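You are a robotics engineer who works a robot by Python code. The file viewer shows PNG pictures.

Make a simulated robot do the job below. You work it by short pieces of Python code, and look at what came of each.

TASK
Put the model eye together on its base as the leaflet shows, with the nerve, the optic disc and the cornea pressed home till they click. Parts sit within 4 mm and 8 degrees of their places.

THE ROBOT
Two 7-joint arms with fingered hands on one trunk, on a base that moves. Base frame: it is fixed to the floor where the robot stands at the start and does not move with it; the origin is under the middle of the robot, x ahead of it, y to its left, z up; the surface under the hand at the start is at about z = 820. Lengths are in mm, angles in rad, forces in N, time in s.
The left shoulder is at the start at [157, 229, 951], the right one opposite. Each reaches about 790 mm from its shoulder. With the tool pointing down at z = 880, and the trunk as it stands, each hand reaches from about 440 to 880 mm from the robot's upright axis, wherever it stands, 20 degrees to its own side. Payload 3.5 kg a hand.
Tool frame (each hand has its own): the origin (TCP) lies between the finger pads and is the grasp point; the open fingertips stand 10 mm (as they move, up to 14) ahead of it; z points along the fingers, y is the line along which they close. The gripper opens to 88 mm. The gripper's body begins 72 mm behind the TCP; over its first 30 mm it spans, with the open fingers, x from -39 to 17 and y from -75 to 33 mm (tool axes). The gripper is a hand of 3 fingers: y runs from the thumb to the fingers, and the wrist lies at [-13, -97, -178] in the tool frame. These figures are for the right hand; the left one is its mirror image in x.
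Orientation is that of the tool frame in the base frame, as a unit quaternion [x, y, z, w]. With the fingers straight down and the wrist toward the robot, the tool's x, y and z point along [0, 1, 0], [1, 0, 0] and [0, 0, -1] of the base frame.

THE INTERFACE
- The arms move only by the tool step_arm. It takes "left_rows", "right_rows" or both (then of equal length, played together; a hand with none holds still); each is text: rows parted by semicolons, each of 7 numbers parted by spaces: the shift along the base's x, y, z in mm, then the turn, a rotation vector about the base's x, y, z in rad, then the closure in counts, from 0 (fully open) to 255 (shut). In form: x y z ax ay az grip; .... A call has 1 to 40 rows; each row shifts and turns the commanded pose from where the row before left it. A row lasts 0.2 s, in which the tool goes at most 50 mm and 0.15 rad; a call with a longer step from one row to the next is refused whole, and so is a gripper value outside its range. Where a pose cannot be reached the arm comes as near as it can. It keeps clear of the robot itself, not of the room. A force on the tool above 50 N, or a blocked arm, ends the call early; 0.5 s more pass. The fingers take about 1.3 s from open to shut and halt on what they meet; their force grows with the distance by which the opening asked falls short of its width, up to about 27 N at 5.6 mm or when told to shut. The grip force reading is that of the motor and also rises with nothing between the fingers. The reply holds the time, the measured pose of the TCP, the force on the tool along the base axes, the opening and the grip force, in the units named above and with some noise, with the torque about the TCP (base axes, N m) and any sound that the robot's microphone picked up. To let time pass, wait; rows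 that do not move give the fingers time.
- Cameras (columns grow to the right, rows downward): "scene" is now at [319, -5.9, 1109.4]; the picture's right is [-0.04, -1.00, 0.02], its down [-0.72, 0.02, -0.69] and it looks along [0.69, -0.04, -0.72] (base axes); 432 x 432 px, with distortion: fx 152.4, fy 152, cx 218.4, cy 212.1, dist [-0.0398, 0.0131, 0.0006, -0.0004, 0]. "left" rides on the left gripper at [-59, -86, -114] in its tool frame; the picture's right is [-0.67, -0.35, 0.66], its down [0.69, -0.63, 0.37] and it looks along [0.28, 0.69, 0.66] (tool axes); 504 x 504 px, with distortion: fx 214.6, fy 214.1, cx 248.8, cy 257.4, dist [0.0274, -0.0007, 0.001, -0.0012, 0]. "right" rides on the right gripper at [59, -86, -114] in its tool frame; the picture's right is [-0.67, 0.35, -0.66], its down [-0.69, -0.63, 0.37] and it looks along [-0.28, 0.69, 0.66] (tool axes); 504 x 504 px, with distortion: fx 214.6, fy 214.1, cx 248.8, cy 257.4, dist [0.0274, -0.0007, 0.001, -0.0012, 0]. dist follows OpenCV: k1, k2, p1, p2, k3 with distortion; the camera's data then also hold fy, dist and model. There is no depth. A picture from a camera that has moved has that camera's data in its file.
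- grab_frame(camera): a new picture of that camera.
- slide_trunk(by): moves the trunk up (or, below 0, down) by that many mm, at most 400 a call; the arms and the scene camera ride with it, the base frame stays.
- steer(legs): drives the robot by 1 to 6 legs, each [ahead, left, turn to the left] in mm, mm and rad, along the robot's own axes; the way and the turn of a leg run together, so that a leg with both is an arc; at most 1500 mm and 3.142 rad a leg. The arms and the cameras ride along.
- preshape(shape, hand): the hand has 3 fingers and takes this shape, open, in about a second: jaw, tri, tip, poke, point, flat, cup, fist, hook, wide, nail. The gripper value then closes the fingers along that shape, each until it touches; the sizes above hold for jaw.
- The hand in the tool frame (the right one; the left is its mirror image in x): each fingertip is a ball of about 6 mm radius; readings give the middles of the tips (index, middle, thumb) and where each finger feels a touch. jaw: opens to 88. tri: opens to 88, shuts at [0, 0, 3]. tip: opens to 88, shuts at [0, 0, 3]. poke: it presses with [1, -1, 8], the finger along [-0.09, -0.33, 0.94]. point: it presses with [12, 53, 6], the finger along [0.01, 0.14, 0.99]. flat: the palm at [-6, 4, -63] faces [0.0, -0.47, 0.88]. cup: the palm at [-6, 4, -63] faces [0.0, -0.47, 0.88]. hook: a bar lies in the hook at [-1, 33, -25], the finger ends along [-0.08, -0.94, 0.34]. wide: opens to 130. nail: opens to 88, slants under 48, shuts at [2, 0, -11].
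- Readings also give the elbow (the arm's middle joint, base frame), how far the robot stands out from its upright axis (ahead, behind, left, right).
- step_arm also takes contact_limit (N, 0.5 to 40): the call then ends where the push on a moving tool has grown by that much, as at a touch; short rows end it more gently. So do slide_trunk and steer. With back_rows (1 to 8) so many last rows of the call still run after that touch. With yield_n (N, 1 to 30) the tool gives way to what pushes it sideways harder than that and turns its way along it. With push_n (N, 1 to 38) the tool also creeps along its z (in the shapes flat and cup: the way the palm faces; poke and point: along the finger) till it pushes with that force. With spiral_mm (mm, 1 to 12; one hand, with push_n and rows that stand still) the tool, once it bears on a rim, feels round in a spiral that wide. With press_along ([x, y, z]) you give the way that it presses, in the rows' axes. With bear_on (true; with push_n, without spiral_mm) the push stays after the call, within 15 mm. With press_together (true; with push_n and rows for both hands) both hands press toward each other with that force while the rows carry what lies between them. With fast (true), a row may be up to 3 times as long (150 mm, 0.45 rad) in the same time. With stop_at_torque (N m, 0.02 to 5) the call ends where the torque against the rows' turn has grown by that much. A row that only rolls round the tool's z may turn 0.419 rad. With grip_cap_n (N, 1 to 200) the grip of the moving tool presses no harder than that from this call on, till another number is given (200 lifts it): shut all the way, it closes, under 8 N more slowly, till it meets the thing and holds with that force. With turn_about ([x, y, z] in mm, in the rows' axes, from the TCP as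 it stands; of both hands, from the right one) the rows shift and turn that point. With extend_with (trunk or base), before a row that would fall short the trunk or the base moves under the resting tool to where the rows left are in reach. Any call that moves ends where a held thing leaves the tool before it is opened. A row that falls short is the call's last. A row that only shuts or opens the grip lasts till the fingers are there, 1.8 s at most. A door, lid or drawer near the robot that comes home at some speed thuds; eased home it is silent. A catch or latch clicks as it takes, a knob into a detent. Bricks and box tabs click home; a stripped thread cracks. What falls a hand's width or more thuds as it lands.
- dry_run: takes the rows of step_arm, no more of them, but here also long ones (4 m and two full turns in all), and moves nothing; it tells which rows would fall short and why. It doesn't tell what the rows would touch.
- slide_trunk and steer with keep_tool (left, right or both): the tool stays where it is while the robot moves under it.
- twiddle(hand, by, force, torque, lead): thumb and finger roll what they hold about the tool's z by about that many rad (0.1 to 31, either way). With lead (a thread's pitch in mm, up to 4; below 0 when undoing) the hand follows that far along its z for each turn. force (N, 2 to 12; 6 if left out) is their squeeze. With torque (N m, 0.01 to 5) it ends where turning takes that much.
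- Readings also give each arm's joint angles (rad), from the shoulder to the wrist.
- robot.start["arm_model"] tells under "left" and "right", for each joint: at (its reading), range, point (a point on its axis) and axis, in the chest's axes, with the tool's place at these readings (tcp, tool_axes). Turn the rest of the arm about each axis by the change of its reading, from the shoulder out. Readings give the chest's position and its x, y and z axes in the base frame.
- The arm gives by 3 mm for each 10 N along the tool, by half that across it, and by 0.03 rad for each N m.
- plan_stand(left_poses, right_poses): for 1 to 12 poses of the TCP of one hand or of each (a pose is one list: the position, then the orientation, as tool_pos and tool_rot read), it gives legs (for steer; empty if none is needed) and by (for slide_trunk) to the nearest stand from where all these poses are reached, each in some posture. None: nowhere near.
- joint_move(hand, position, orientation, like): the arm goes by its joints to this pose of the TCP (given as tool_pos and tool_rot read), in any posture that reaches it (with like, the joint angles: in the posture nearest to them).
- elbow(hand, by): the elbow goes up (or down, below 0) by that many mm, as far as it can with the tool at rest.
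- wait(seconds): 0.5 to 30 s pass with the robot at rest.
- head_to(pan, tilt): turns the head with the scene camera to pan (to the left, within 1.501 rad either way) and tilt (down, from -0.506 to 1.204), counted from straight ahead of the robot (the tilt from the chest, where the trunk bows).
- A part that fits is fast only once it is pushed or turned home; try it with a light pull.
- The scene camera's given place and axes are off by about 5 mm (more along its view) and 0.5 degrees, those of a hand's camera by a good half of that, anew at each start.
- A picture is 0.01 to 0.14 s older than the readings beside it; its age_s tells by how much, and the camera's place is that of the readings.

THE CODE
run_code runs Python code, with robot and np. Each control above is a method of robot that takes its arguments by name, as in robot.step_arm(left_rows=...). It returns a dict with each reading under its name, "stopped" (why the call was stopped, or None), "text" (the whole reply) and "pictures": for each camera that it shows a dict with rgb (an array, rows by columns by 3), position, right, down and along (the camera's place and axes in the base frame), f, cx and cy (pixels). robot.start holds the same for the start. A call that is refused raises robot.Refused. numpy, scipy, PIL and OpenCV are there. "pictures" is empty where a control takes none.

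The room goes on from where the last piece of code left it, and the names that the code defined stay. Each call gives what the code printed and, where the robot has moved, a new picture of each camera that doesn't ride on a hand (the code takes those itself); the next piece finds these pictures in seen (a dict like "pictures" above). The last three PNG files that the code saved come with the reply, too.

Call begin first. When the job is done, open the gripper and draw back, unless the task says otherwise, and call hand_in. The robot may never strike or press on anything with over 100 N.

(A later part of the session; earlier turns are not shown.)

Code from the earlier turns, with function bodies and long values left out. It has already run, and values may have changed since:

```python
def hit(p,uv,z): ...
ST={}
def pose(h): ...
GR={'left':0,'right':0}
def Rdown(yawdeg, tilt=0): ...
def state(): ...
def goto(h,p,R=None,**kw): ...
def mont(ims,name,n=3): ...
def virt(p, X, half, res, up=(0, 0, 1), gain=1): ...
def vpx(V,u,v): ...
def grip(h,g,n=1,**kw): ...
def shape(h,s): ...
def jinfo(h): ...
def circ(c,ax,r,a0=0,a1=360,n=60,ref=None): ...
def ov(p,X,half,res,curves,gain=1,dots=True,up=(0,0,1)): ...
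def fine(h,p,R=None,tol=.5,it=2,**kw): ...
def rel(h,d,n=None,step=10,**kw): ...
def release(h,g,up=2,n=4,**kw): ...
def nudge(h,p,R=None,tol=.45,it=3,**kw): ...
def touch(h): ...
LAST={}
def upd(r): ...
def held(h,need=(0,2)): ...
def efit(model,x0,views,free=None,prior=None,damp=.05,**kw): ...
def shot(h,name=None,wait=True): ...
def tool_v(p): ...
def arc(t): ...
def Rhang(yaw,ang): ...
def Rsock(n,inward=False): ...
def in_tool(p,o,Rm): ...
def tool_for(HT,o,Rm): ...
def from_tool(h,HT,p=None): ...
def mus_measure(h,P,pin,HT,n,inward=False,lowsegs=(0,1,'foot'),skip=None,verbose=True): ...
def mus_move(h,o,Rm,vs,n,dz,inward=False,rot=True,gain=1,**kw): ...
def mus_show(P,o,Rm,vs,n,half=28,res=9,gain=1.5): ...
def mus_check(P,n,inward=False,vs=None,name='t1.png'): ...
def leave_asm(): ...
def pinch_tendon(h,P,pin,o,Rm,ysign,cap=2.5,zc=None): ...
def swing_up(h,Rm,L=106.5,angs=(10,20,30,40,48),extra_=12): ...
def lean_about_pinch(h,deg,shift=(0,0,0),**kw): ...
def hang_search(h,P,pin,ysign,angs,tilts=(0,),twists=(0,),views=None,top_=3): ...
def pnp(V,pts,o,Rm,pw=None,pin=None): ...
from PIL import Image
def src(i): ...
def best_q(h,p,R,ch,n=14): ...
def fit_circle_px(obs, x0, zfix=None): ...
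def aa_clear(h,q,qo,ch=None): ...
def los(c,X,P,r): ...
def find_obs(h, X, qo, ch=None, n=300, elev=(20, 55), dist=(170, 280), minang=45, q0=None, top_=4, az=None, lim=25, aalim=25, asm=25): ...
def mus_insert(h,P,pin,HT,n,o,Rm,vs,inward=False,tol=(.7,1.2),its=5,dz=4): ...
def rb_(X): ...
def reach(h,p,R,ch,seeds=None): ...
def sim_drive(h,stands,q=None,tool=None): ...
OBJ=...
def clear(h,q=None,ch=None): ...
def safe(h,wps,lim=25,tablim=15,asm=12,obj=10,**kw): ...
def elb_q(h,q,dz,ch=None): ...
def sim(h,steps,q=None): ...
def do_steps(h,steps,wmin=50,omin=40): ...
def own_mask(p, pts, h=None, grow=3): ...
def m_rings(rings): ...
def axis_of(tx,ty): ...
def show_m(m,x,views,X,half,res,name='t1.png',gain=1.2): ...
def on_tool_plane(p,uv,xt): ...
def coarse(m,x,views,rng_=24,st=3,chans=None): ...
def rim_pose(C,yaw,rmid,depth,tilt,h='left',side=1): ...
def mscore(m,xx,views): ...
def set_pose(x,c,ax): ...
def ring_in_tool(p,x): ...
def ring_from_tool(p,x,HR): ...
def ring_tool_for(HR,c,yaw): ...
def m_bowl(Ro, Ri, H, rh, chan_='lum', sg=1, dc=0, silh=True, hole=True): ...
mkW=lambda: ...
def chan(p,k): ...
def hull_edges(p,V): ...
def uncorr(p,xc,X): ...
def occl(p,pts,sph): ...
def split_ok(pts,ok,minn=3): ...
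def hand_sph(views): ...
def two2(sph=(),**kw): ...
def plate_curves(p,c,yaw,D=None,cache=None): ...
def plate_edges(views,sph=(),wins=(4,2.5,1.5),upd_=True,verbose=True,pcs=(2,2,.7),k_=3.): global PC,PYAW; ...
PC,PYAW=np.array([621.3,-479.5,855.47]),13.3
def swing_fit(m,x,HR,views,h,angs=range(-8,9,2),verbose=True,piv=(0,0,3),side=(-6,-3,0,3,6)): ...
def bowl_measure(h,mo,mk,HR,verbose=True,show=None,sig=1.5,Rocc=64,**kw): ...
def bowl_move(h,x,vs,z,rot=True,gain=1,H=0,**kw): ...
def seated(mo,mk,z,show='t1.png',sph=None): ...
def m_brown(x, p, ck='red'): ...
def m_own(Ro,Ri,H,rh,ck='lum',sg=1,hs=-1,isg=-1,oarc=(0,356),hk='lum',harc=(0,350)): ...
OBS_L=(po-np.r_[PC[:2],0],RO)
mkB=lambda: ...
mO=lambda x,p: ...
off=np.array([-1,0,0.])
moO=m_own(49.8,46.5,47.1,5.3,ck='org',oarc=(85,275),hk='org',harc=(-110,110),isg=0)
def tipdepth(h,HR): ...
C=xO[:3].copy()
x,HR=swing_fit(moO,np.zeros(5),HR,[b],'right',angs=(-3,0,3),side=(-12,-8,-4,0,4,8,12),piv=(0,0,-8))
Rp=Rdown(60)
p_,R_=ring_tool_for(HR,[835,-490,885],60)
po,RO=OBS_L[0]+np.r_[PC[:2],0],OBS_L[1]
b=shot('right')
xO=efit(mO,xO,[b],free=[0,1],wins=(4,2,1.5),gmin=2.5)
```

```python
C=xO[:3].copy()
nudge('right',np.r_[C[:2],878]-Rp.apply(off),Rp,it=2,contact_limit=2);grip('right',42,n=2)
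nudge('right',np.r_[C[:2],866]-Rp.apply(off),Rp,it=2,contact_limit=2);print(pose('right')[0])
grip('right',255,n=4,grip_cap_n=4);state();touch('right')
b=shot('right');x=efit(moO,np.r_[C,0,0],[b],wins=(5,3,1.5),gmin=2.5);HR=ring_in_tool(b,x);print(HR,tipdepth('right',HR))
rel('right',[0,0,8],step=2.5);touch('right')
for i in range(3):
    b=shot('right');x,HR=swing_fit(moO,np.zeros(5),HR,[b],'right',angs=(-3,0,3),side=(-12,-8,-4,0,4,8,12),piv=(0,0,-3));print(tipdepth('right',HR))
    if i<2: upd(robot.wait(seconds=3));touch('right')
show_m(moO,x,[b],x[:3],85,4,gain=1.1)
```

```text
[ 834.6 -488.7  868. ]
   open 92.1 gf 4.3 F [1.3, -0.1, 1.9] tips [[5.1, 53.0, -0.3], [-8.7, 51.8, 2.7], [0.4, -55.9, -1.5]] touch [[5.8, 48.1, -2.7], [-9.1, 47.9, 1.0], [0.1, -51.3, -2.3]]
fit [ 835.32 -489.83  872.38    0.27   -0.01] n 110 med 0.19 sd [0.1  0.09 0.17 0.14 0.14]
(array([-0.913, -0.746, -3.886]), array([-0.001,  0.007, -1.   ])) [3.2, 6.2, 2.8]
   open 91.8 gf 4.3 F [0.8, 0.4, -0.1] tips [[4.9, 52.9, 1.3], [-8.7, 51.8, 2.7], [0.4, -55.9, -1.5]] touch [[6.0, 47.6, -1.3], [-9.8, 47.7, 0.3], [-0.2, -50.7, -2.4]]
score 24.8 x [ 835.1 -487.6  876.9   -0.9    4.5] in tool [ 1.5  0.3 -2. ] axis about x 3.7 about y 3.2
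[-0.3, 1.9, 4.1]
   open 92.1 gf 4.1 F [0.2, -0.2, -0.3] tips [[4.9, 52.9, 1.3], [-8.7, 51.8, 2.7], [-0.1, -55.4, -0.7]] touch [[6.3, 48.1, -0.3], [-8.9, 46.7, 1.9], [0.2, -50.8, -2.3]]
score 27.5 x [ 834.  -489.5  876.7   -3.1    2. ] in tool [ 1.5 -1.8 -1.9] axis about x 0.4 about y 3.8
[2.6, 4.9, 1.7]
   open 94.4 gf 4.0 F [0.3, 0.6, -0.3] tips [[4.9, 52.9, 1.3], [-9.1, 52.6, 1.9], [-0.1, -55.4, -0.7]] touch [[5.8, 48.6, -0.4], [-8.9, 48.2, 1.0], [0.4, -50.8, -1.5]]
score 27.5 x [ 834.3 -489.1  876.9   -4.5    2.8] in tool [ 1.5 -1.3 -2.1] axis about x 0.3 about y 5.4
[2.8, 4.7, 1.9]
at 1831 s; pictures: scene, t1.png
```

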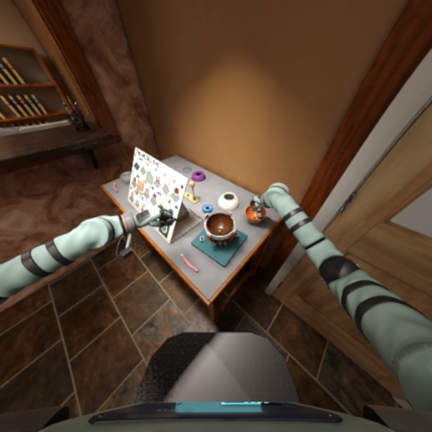

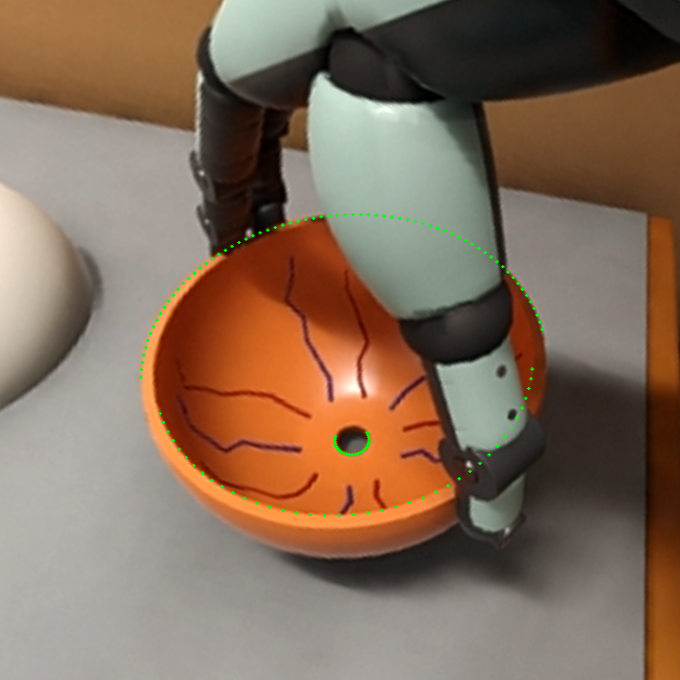

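```python
def regrip_orange(zt,cap,dx=0):
    global xO,x,HR,C,b
    r=rel('right',[0,0,-12],step=1.5,contact_limit=1.2);GR['right']=70;release('right',32,up=0,n=4);upd(robot.wait(seconds=1.5))
    goto('right',np.r_[pose('right')[0][:2],880],Rp,step=4,contact_limit=2.5)
    b=shot('right');xO=coarse(mO,xO,[b],rng_=6,st=1.5);xO=efit(mO,xO,[b],free=[0,1],wins=(4,2,1.5),gmin=2.5,verbose=False);C=xO[:3].copy();of=off+[dx,0,0]
    nudge('right',np.r_[C[:2],876]-Rp.apply(of),Rp,it=2,contact_limit=2);grip('right',42,n=2)
    goto('right',np.r_[C[:2],zt]-Rp.apply(of),Rp,step=2,contact_limit=2);state();print(pose('right')[0])
    grip('right',255,n=4,grip_cap_n=cap);state();touch('right')
    b=shot('right');x=efit(moO,np.r_[C,0,0],[b],wins=(5,3,1.5),gmin=2.5,verbose=False);HR=ring_in_tool(b,x);print(HR,tipdepth('right',HR))
    rel('right',[0,0,8],step=2.5);touch('right')
    for i in range(3):
        b=shot('right');x,HR=swing_fit(moO,np.zeros(5),HR,[b],'right',angs=(-2,0,2),side=(-6,-4,-2,0,2,4,6),piv=(0,0,-3));print(tipdepth('right',HR))
        if i<2: upd(robot.wait(seconds=3));touch('right')
regrip_orange(863.5,4,dx=-1.5)
```

```text
STOPPED: stopped in row 6 (right hand): the force on the tool changed by as much as was asked; the commanded pose now lies on the row's line, as far along as the tool got
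[ 834.5 -490.4  863.4]
   open 94.5 gf 3.7 F [0.6, 0.0, 1.3] tips [[3.9, 51.6, 1.7], [-9.3, 49.8, 2.7], [1.5, -57.7, -2.9]] touch [[4.4, 44.6, -6.2], [-8.6, 44.9, 1.9], [0.0, -53.4, -7.3]]
(array([-3.094, -2.196, -8.436]), array([-0.006,  0.05 , -0.999])) [7.5, 8.5, 7.9]
   open 92.7 gf 4.2 F [0.0, 0.2, -0.2] tips [[3.9, 51.6, 1.7], [-9.3, 49.8, 2.7], [0.3, -58.0, -3.3]] touch [[3.6, 45.6, -4.9], [-8.8, 44.2, 2.2], [0.3, -53.1, -6.2]]
score 28.3 x [ 835.9 -495.6  878.7   -2.5    4. ] in tool [-1.9 -2.2 -8.2] axis about x 2.3 about y 4.0
[7.3, 9.3, 7.0]
   open 93.0 gf 3.6 F [0.2, -0.5, -0.1] tips [[3.9, 51.6, 1.7], [-9.3, 47.9, 3.6], [0.3, -58.2, -3.0]] touch [[4.4, 44.9, -5.3], [-9.1, 43.9, 2.2], [0.7, -53.1, -6.2]]
score 28.2 x [ 835.9 -495.8  878.6   -0.5    3.2] in tool [-2.  -2.5 -8.2] axis about x 2.5 about y 1.9
[7.3, 9.8, 7.6]
   open 93.0 gf 4.0 F [0.6, 1.2, -0.6] tips [[3.9, 51.6, 1.7], [-9.3, 47.9, 3.6], [0.3, -58.2, -3.0]] touch [[4.2, 45.7, -5.4], [-9.3, 44.6, 2.0], [0.6, -52.6, -7.6]]
score 28.1 x [ 835.8 -495.9  878.8   -1.3    3.8] in tool [-1.9 -2.6 -8.4] axis about x 2.7 about y 2.9
[7.2, 10.0, 7.9]
at 1865 s; pictures: scene
```

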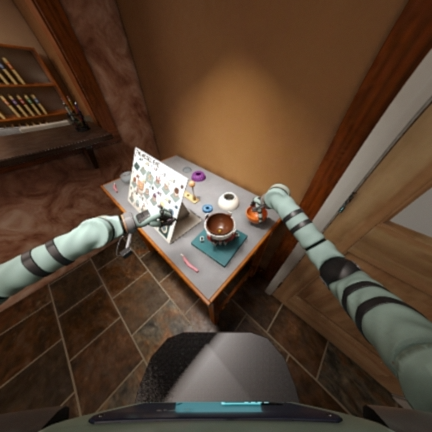

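```python
p_,R_=ring_tool_for(HR,np.r_[PC[:2],1020],58)
safe('right',[([830,-490,1012],R_),(p_,R_)],step=25);held('right')
mkO=lambda:m_bowl(49.8,46.5,47.1,5.3,chan_='org',sg=0)
BM=dict(side=(-4,-2,0,2,4),angs=(-2,0,2),piv=(0,0,-5),Rocc=53)
x1,x,HR,vs=bowl_measure('right',moO,mkO,HR,**BM)
bowl_move('right',(2*x1+x)/3,vs,985,step=8)
x1,x,HR,vs=bowl_measure('right',moO,mkO,HR,show='t1.png',**BM);touch('right');print(tipdepth('right',HR))
```

```text
open 93.7 gf 3.9 F [-0.3, 0.8, -0.7] tips [[5.3, 51.3, 0.8], [-9.3, 47.9, 3.6], [1.4, -59.0, -1.9]] touch [[3.5, 44.8, -4.5], [-9.4, 44.4, 1.8], [0.3, -54.7, -7.1]]
own [   2.8   -0.5 1020.1] [-3.7  3.7] obs [   8.5    1.5 1020.7] [-3.7  4. ] PC [ 622.8 -478.7] in tool [-3.8 -5.9 -7.4]
own [ -1.1   0.2 984.8] [-1.4  0.9] obs [  5.3   1.3 985. ] [-1.8  1.2] PC [ 622.9 -478.3] in tool [-3.7 -5.3 -6.2]
   open 93.8 gf 3.7 F [0.7, 0.4, -1.4] tips [[5.3, 50.7, 1.9], [-9.1, 48.1, 5.2], [-1.0, -58.0, -2.7]] touch [[4.3, 45.0, -3.5], [-8.4, 43.8, 1.8], [-1.2, -54.2, -6.7]]
[2.5, 8.3, 6.7]
at 1872 s; pictures: scene, t1.png
```

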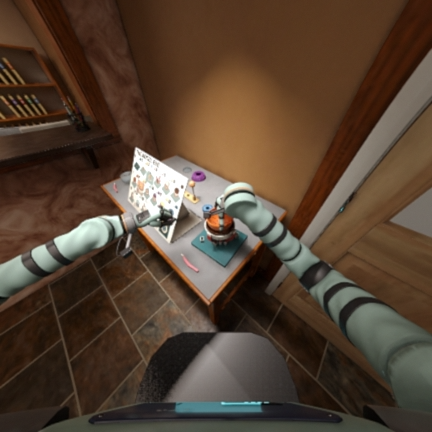

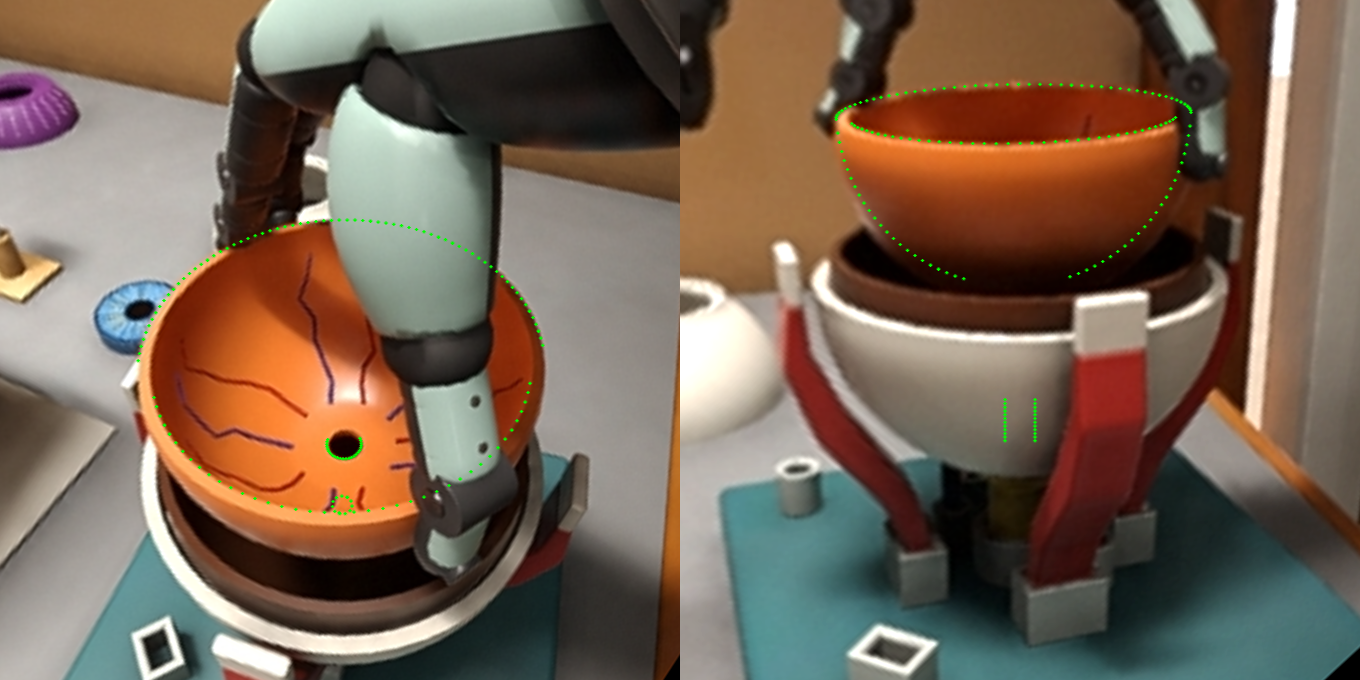

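```python
def eye_ctr(p,arc=(-60,40),verbose=False):
    m=lambda x,p:[(circ(np.r_[x[:2],947.6],[0,0,1],51,*arc,40,(p['position']-np.r_[PC[:2],0])*[1,1,0]),'lum',-1),(circ(np.r_[x[:2],939],[0,0,1],56,*arc,40,(p['position']-np.r_[PC[:2],0])*[1,1,0]),'lum',-1)]
    return efit(m,PC[:2],[p],wins=(4,2,1.5),verbose=verbose)
ec=eye_ctr(vs[1],verbose=True);print(ec-PC[:2])
def hole_err(x,H): return (x[:3]-axis_of(x[3],x[4])*H)[:2]
xs=x1.copy();xs[:2]-=np.clip(ec-PC[:2],-1.5,1.5)*.5
bowl_move('right',xs,vs,968,step=4,H=25,contact_limit=1.5)
x1,x,HR,vs=bowl_measure('right',moO,mkO,HR,show='t1.png',**BM);touch('right');print(tipdepth('right',HR),'hole',hole_err(x1,50)-PC[:2],'eye',eye_ctr(vs[1])-PC[:2])
Image.fromarray(ov(vs[1],np.r_[PC[:2],910],20,12,[circ(np.r_[PC[:2],899],[0,0,1],3.5,n=12)],gain=1.3)).save('t2.png')
```

```text
fit [ 622.8  -478.48] n 77 med 0.09 sd [0.04 0.07]
[-0.121 -0.148]
own [ -3.5  -0.4 967.5] [-2.3 -1.1] obs [  2.1   1.4 967.5] [ 0.1 -0.2] PC [ 622.7 -478.1] in tool [-1.9 -5.5 -7.7]
   open 93.6 gf 3.8 F [0.3, 0.2, -1.2] tips [[5.3, 50.7, 1.9], [-9.8, 48.0, 3.8], [-1.0, -58.0, -2.7]] touch [[4.1, 44.8, -2.9], [-9.3, 44.1, 2.2], [-0.4, -52.6, -7.5]]
[6.0, 10.9, 6.6] hole [-1.441  0.546] eye [-0.353 -0.32 ]
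at 1874 s; pictures: scene, t1.png, t2.png
```

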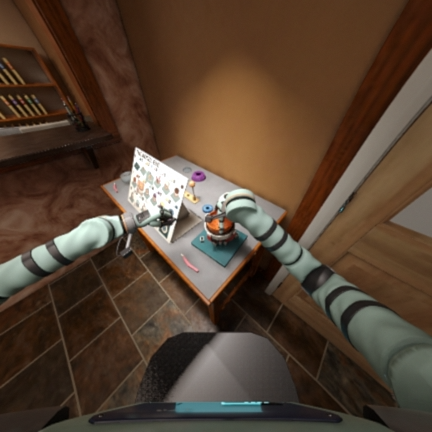

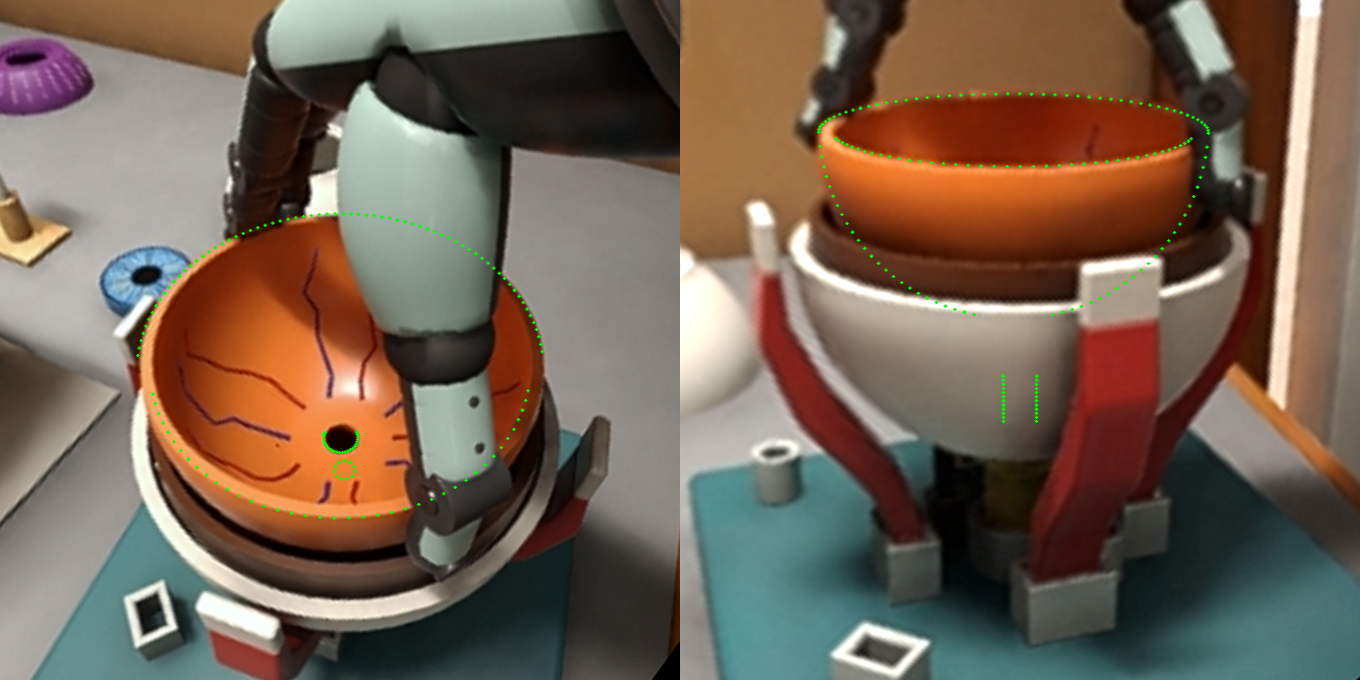

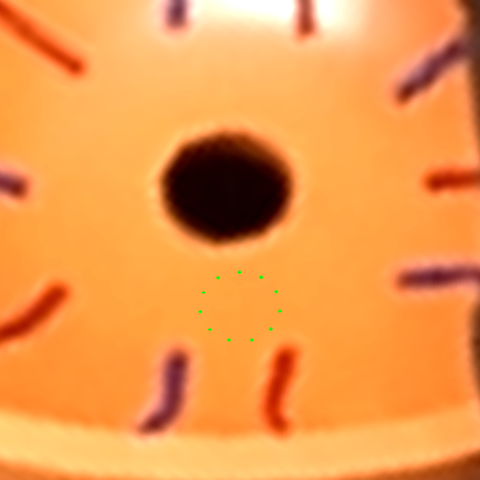

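```python
rel('right',[1.7,-.8,-3.2],step=1.5,contact_limit=1.2)
x1,x,HR,vs=bowl_measure('right',moO,mkO,HR,**BM);ec=eye_ctr(vs[1]);he=hole_err(x1,50)-ec;print('hole',he,'rim',x1[:2]-ec,tipdepth('right',HR))
if np.linalg.norm(he)>1.4:
    rel('right',np.r_[-he*.8,0],step=1,contact_limit=1.2)
    x1,x,HR,vs=bowl_measure('right',moO,mkO,HR,**BM);ec=eye_ctr(vs[1]);he=hole_err(x1,50)-ec;print('hole',he,'rim',x1[:2]-ec,tipdepth('right',HR))
if np.linalg.norm(he)<1.6:
    grip('right',25,n=3);state();touch('right')
    rel('right',[0,0,40],step=5,contact_limit=2.5)
    x,vs=seated(moO,lambda:m_bowl(49.8,46.5,47.1,5.3,chan_='org',sg=0,silh=False),942)
    Image.fromarray(ov(vs[1],np.r_[PC[:2],897],20,12,[circ(np.r_[PC[:2],899],[0,0,1],3.5,n=12)],gain=1.1)).save('t2.png')
```

```text
own [  0.6  -1.  963.9] [ 0.4 -0.5] obs [  1.7  -0.  964.5] [ 0.4 -0.2] PC [ 623.2 -477.6] in tool [-3.4 -4.1 -7. ]
hole [ 0.524 -0.207] rim [ 0.855 -0.674] [3.6, 8.0, 7.6]
   open 119.0 gf 0.1 F [0.0, 0.4, -0.4] tips [[5.4, 64.1, -6.9], [-8.9, 64.1, -5.9], [-0.1, -64.8, -8.6]] touch None
seated [ -0.2   1.1 945.9] tilt [ 1.2 -6. ] PC [ 623.1 -478.4] 13.3
at 1880 s; pictures: scene, t1.png, t2.png
```

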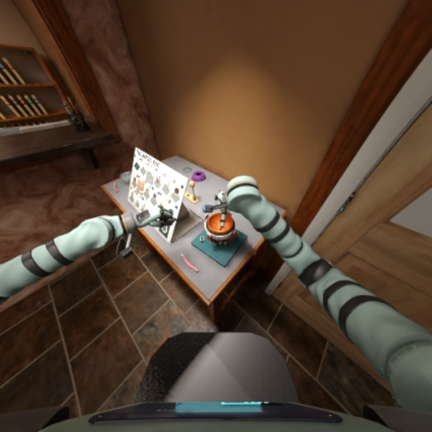

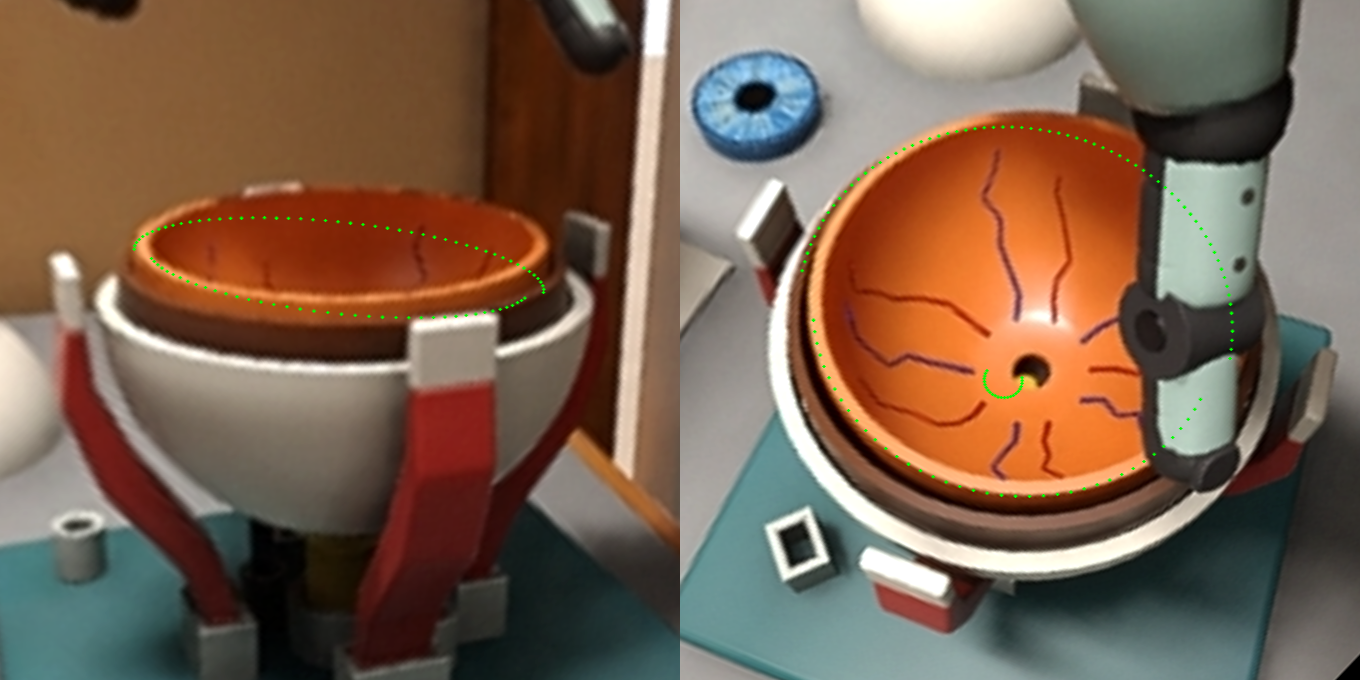

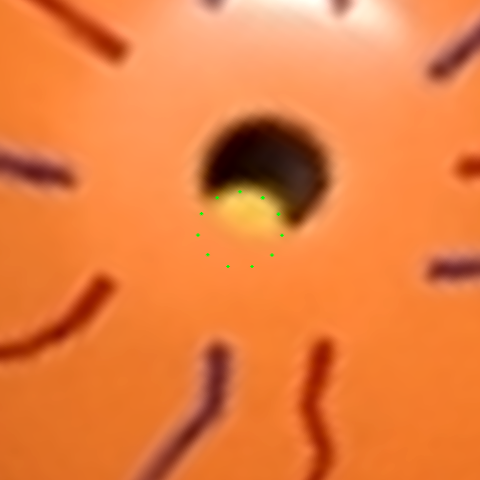

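```python
def orange_now(z=953,show='t1.png'):
    vs=two2([(np.r_[PC[:2],939],63)],verbose=False);m1=m_bowl(49.8,46.5,47.1,5.3,chan_='org',sg=0,silh=False);ec=eye_ctr(vs[1],arc=(-70,30))
    x0=np.r_[PC[:2],z,0,0];x0=coarse(moO,x0,[vs[1]],rng_=4,st=1);x=efit(moO,x0,[vs[1]],wins=(6,4,2,1.5),verbose=False)
    x2=efit(m1,x,[vs[0]],free=[1,2,3,4],wins=(5,3,1.5),verbose=False)
    print('own',(x[:3]-np.r_[ec,0]).round(1),x[3:].round(1),'hole',(hole_err(x,50)-ec).round(1),'obs',(x2[:3]-np.r_[PC[:2],0]).round(1),x2[3:].round(1),'ec',(ec-PC[:2]).round(1))
    if show: mont([ov(vs[1],x[:3]-[0,0,20],75,4,[c[0] for c in moO(x,vs[1])],gain=1.1),ov(vs[0],x[:3]-[0,0,20],75,4,[c[0] for c in m1(x2,vs[0])],gain=1.2),ov(vs[1],np.r_[PC[:2],899],20,15,[circ(np.r_[PC[:2],899],[0,0,1],3.5,n=12)],gain=1.1)],show,3)
    return x,ec,vs
x,ec,vs=orange_now()
```

```text
own [ -2.4  -2.3 957.2] [-1.1  0.5] hole [-1.5 -2.7] obs [ -2.6   1.2 953.5] [-1.2 -0.1] ec [-0.2 -0.2]
at 1881 s; pictures: scene, t1.png
```

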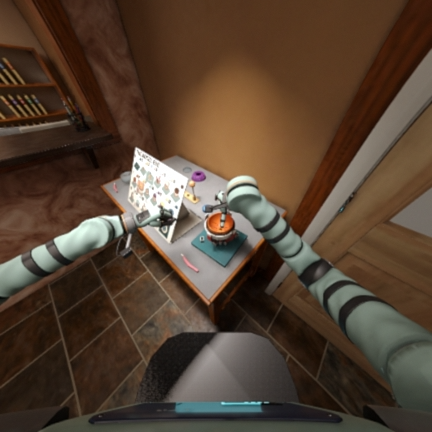

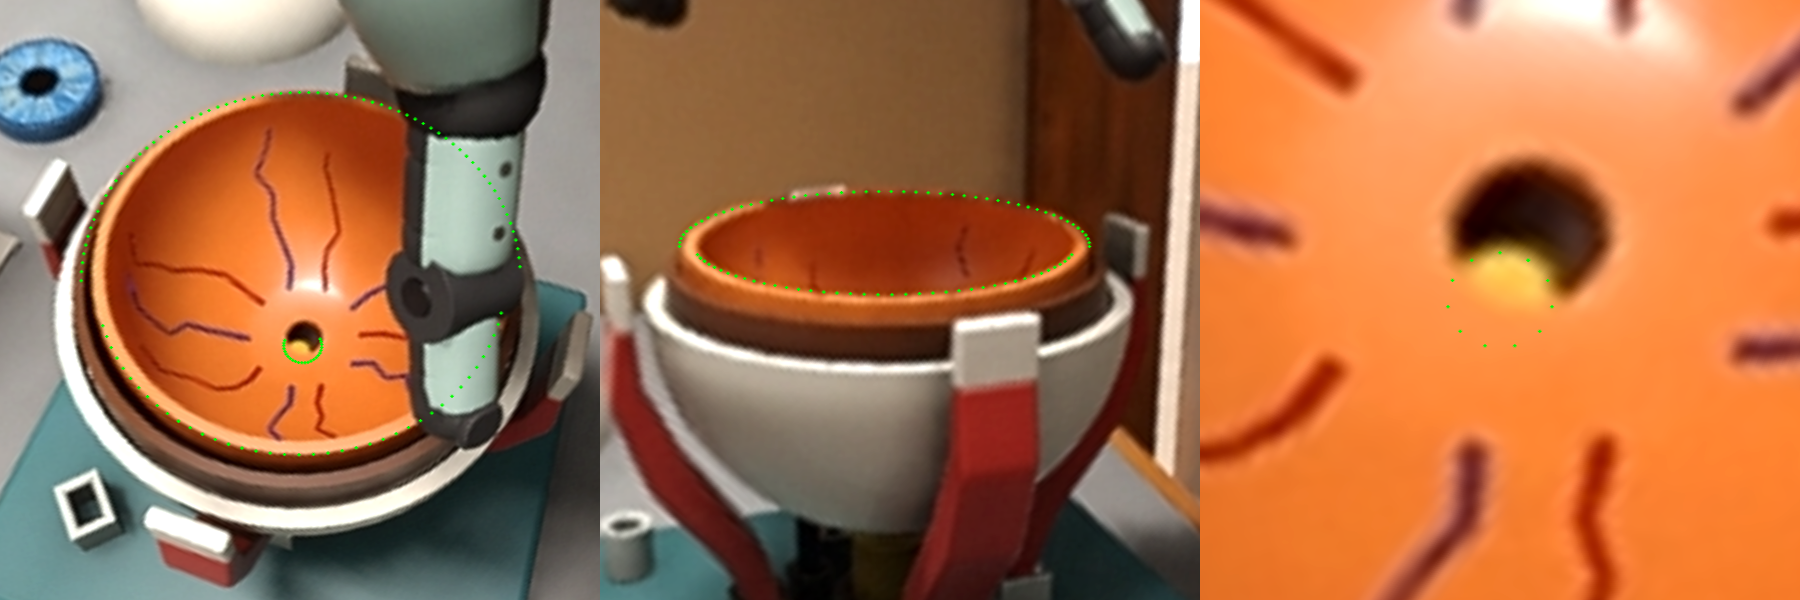

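```python
V=virt(vs[1],np.r_[PC[:2],899],20,15)[1]
print([(hit(*vpx(V,331,238),z)[:2]-PC[:2]).round(1) for z in (903,904,905)],(hit(*vpx(V,303,299),899.3)[:2]-PC[:2]).round(1),vs[1]['position'])
rel('right',[0,0,25],step=8)
shape('right','poke');print(ST['right_fingertips']);safe('right',[(np.r_[PC[:2],1010],Rdown(58,0))]);a=shot('left')
Image.fromarray(virt(a,np.r_[PC[:2],1020],110,3.5,gain=1.4)[0]).save('t1.png')
```

```text
[array([ 3.3, -0.3]), array([ 2.9, -0.6]), array([ 2.5, -0.9])] [ 0.  -0.3] [ 537.06  -533.871 1114.697]
[[0.4, 5.8, 5.1], [-7.9, -3.0, -38.6], [10.2, 0.7, -33.5]]
at 1885 s; pictures: scene, t1.png
```

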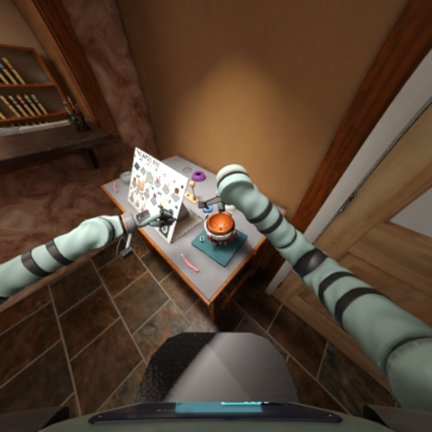

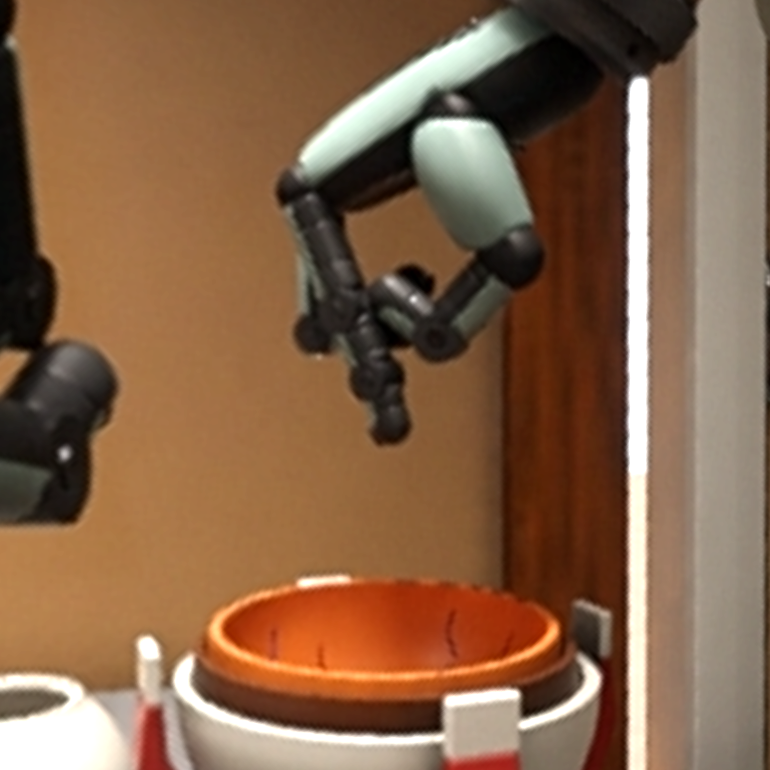

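```python
Rk=Rdown(58,-8);hole=PC[:2]+[2.9,-.6]
def tip_goto(h,X,R,i=0,**kw):
    t=np.array(ST[h+'_fingertips'][i]);return goto(h,np.array(X,float)-R.apply(t),R,check=False,**kw)
tip_goto('right',np.r_[hole,975],Rk,step=10);state();tip_goto('right',np.r_[hole,925],Rk,step=5,contact_limit=1.5);state();touch('right')
vs=two2([(np.r_[PC[:2],939],63)],verbose=False)
def tip_world(p,h,i=0): pp,RR=tool_v(p);return pp+RR.apply(ST[h+'_fingertips'][i])
tw=tip_world(vs[1],'right');print(tw-np.r_[PC[:2],0])
mont([ov(vs[1],np.r_[PC[:2],912],30,11,[circ(np.r_[PC[:2],899],[0,0,1],3.5,n=12),circ(tw,vs[1]['position']-tw,5.5,n=16),circ(np.r_[PC[:2]+[2.9,-.6],904],[0,0,1],5.3,n=20)],gain=1.3),virt(vs[0],np.r_[PC[:2],950],82.5,4,gain=1.5)[0]],'t1.png',2)
```

```text
open 0.0 gf 0.1 F [0.1, 0.0, 0.2] tips [[2.8, -2.7, 0.9], [-7.9, -3.4, -39.6], [4.7, -3.3, -33.2]] touch None
[  1.451  -0.392 923.636]
at 1891 s; pictures: scene, t1.png
```

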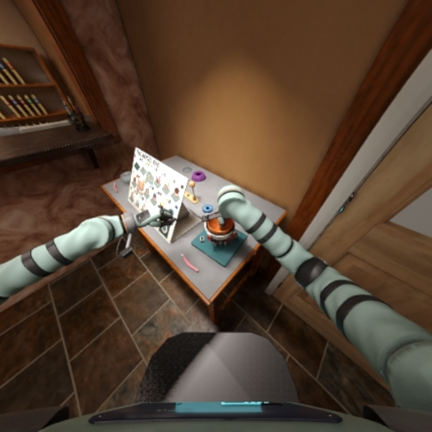

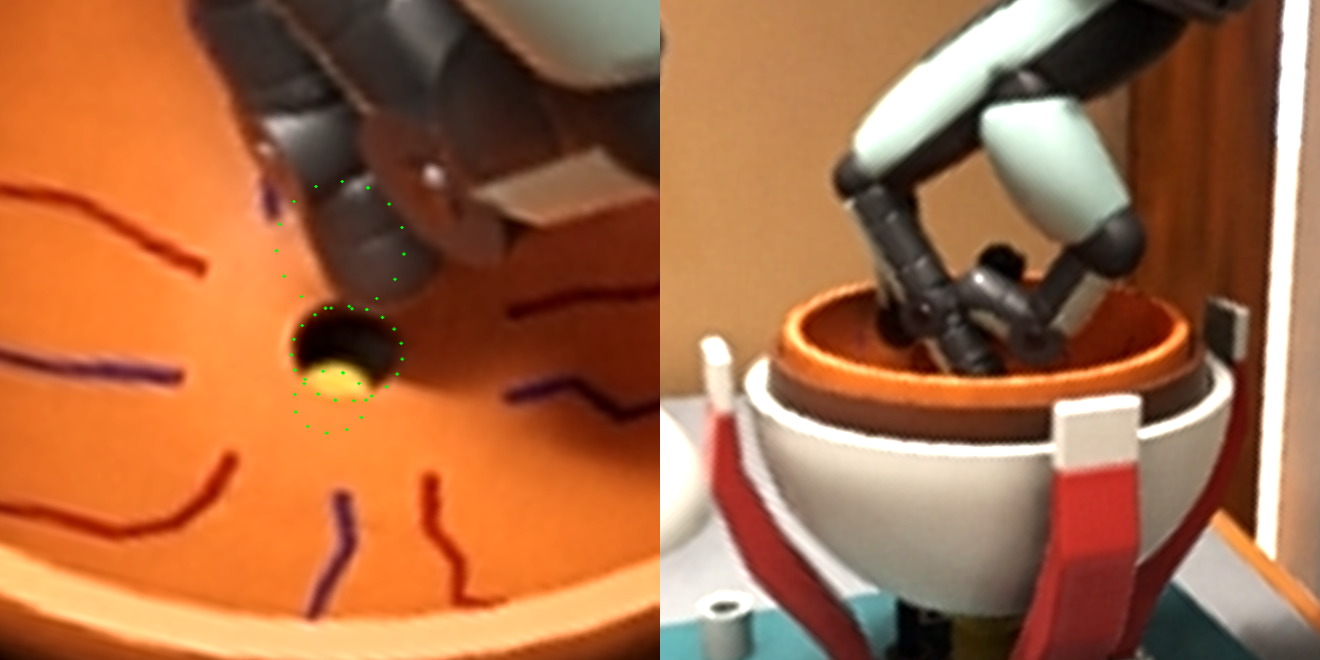

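```python
rel('right',[-.2,2,-11],step=2,contact_limit=1.2)
for i in range(9):
    state();t=LAST.get('right_touch');F=ST['right_contact_force']
    if t and t[0] is not None: break
    rel('right',[0,0,-1.2],step=1.2,contact_limit=1.2)
print(i,t,F,pose('right')[0]);a=shot('right');i1=virt(a,np.r_[PC[:2],905],25,10,gain=1.3)[0]
rel('right',[-3,.5,0],step=.75,contact_limit=2);upd(robot.wait(seconds=.6));touch('right');a=shot('right');i2=virt(a,np.r_[PC[:2],905],25,10,gain=1.3)[0]
a=shot('left');mont([i1,i2,virt(a,np.r_[PC[:2],950],83.4,3,gain=1.5)[0][:500,:500]],'t1.png',3)
```

```text
5 [[-0.2, 0.4, 3.3], None, None] [-0.4, -0.6, 1.5] [ 627.5 -477.8  907.7]
STOPPED: stopped in row 5 (right hand): the force on the tool changed by as much as was asked; the commanded pose now lies on the row's line, as far along as the tool got
   open 0.0 gf 0.1 F [0.1, -0.3, 1.0] tips [[1.7, 1.3, 3.2], [-8.3, -3.4, -39.6], [4.7, -3.3, -33.2]] touch [[0.4, 0.9, 4.8], None, None]
at 1903 s; pictures: scene, t1.png
```

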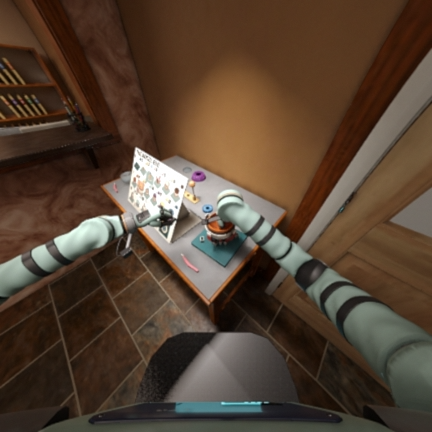

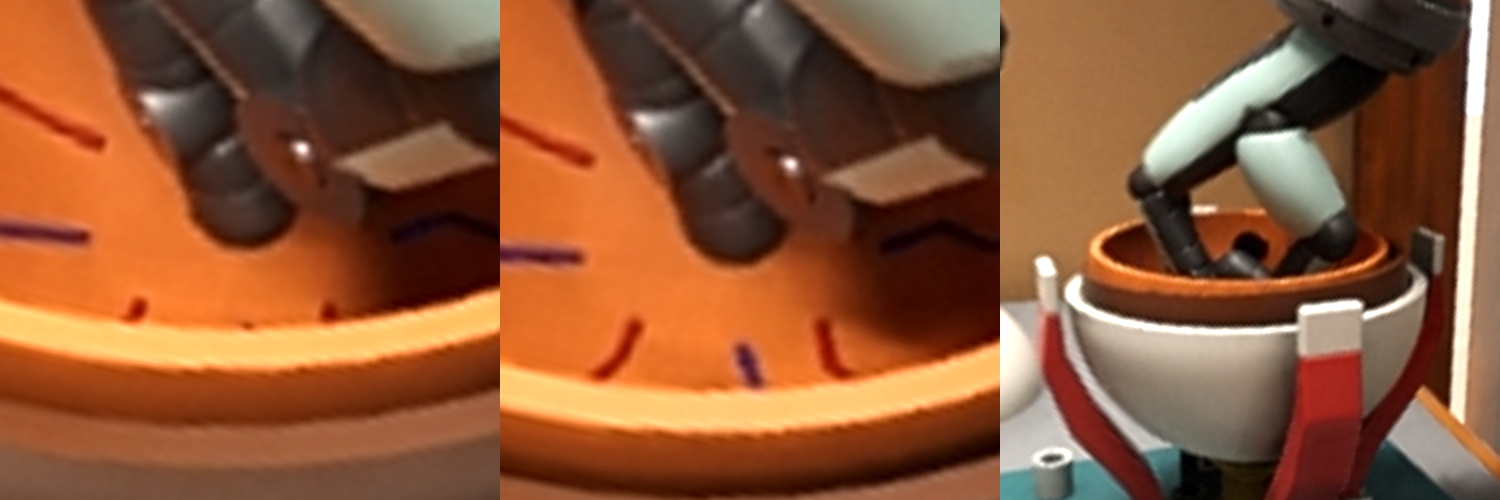

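```python
rel('right',[0,0,22],step=3,contact_limit=2);upd(robot.wait(seconds=.6));touch('right')
def look_hole(name='t1.png'):
    vs=two2([(np.r_[PC[:2],939],63)],verbose=False)
    mont([ov(vs[1],np.r_[PC[:2],899],20,15,[circ(np.r_[PC[:2],899],[0,0,1],3.5,n=12)],gain=1.3),virt(vs[1],np.r_[PC[:2],925],75,4,gain=1.2)[0],virt(vs[0],np.r_[PC[:2],940],75,4,gain=1.5)[0]],name,3);return vs
vs=look_hole()
```

```text
open 0.0 gf 0.0 F [-0.2, -0.4, 0.1] tips [[1.7, 1.3, 3.2], [-8.3, -3.4, -39.6], [4.7, -3.3, -33.2]] touch None
at 1906 s; pictures: scene, t1.png
```

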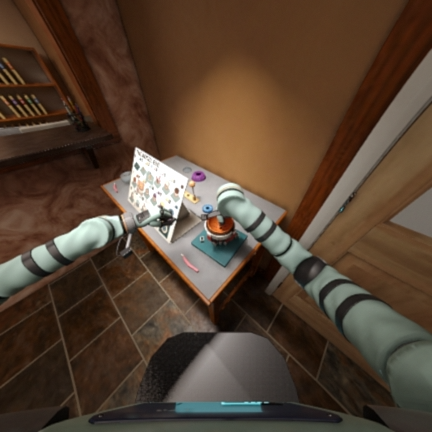

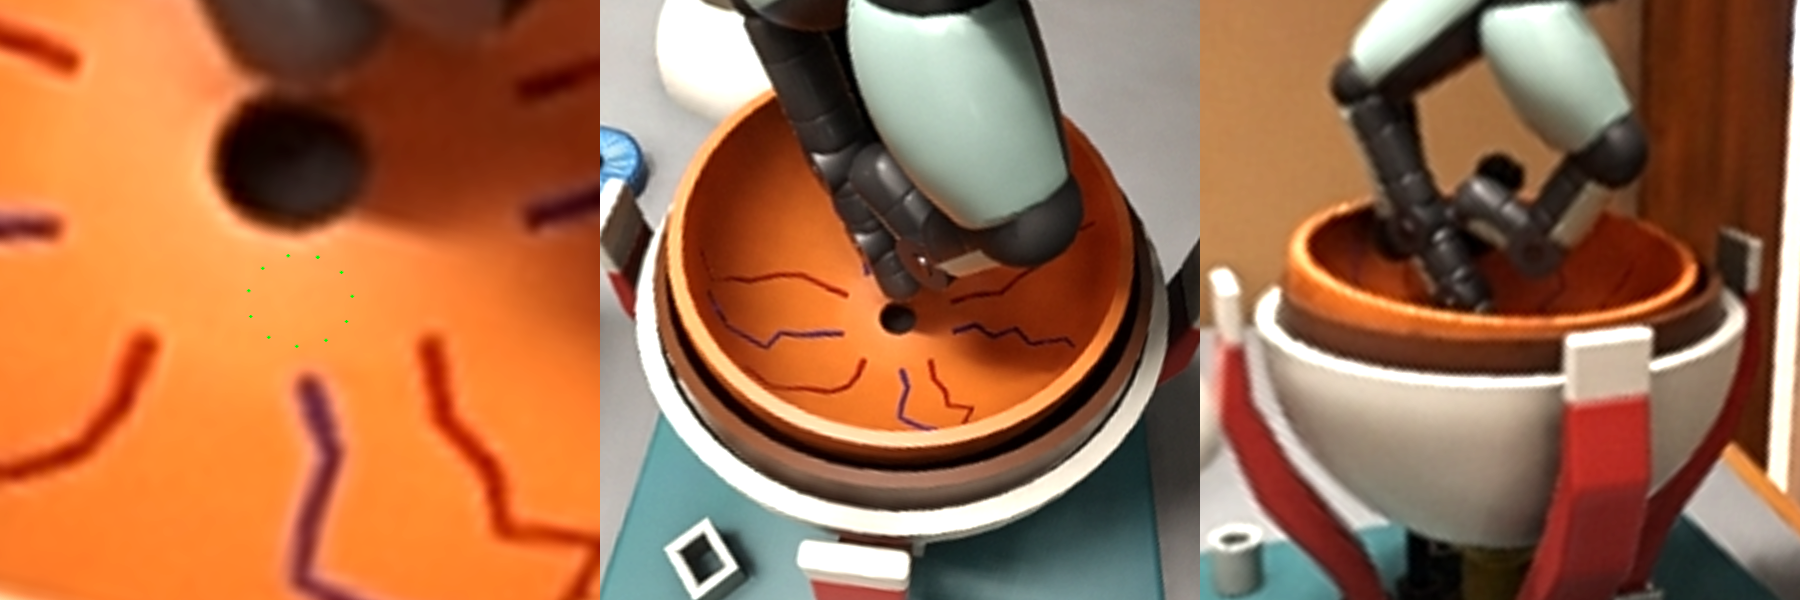

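```python
V=virt(vs[1],np.r_[PC[:2],899],20,15)[1];hole=hit(*vpx(V,292,162),904.5);print(hole[:2]-PC[:2])
state();tw=tip_world(vs[1],'right');print('tip by reading',tw-np.r_[PC[:2],0],'by picture',hit(*vpx(V,302,-8),tw[2])[:2]-PC[:2])
i0=ov(vs[1],np.r_[PC[:2],915],25,12,[circ(tw,vs[1]['position']-tw,5.5,n=16)],gain=1.5)
Image.fromarray(i0).save('t1.png')
```

```text
[6.755 2.959]
tip by reading [  4.677   2.377 928.267] by picture [3.924 1.258]
at 1907 s; pictures: scene, t1.png
```

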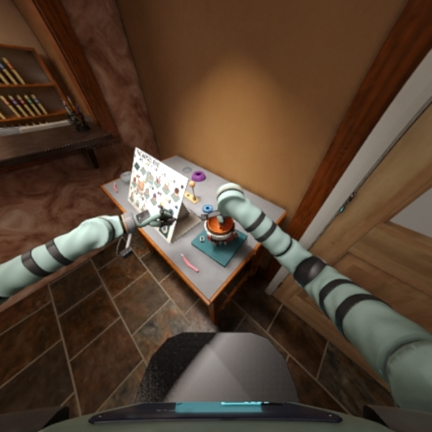

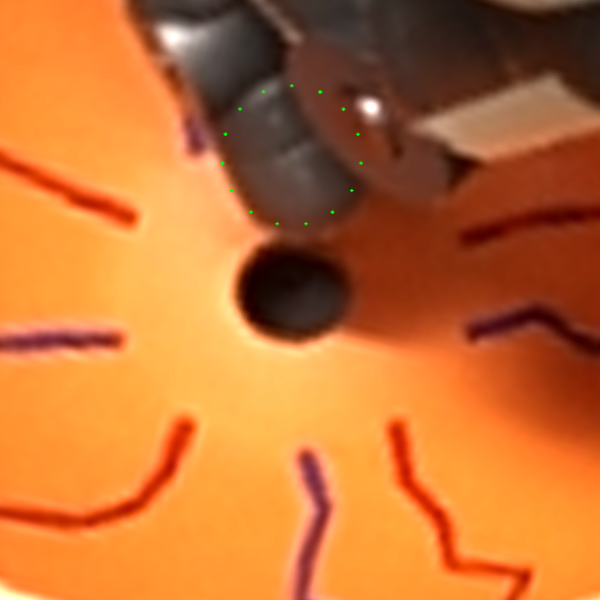

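```python
def tipnow():
    vs=two2([(np.r_[PC[:2],939],63)],verbose=False);tw=tip_world(vs[1],'right')-np.r_[PC[:2],0];t=LAST.get('right_touch');print('tip',tw.round(1),'touch',t and t[0],'F',ST['right_contact_force']);return tw,vs,bool(t and t[0] is not None)
rel('right',[2.2,.8,-16],step=2,contact_limit=1.2);tw,vs,tc=tipnow()
for i in range(7):
    if tc: break
    rel('right',np.r_[(hole[:2]-PC[:2]-tw[:2])*.4,-1.2],step=2,contact_limit=1.2);tw,vs,tc=tipnow()
ims=[virt(vs[1],np.r_[PC[:2],905],25,8,gain=1.3)[0]];im2=[virt(vs[0],np.r_[PC[:2],945],66.7,3,gain=1.5)[0][:400,:400]]
for i in range(3):
    d=-tw[:2];n=np.linalg.norm(d);rel('right',np.r_[d/n*min(n,2.2),0],step=.75,contact_limit=2.5);tw,vs,tc=tipnow()
    ims.append(virt(vs[1],np.r_[PC[:2],905],25,8,gain=1.3)[0]);im2.append(virt(vs[0],np.r_[PC[:2],945],66.7,3,gain=1.5)[0][:400,:400])
mont(ims+im2,'t1.png',4)
```

```text
tip [  6.3   4.  910.1] touch None F [0.2, -0.9, -0.5]
STOPPED: stopped in row 1 (right hand): the force on the tool changed by as much as was asked; the commanded pose now lies on the row's line, as far along as the tool got
tip [  4.1   1.5 911.5] touch None F [0.3, -0.7, 0.8]
tip [  7.2   2.6 911.9] touch [-2.7, 2.2, 8.7] F [-0.3, -0.1, 0.2]
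tip [  5.4   4.  910.8] touch None F [1.4, 0.0, -0.4]
tip [  3.4   2.4 909.3] touch None F [-0.4, 0.7, 0.2]
tip [  2.    0.3 910.5] touch None F [-0.3, -0.2, -0.4]
at 1916 s; pictures: scene, t1.png
```

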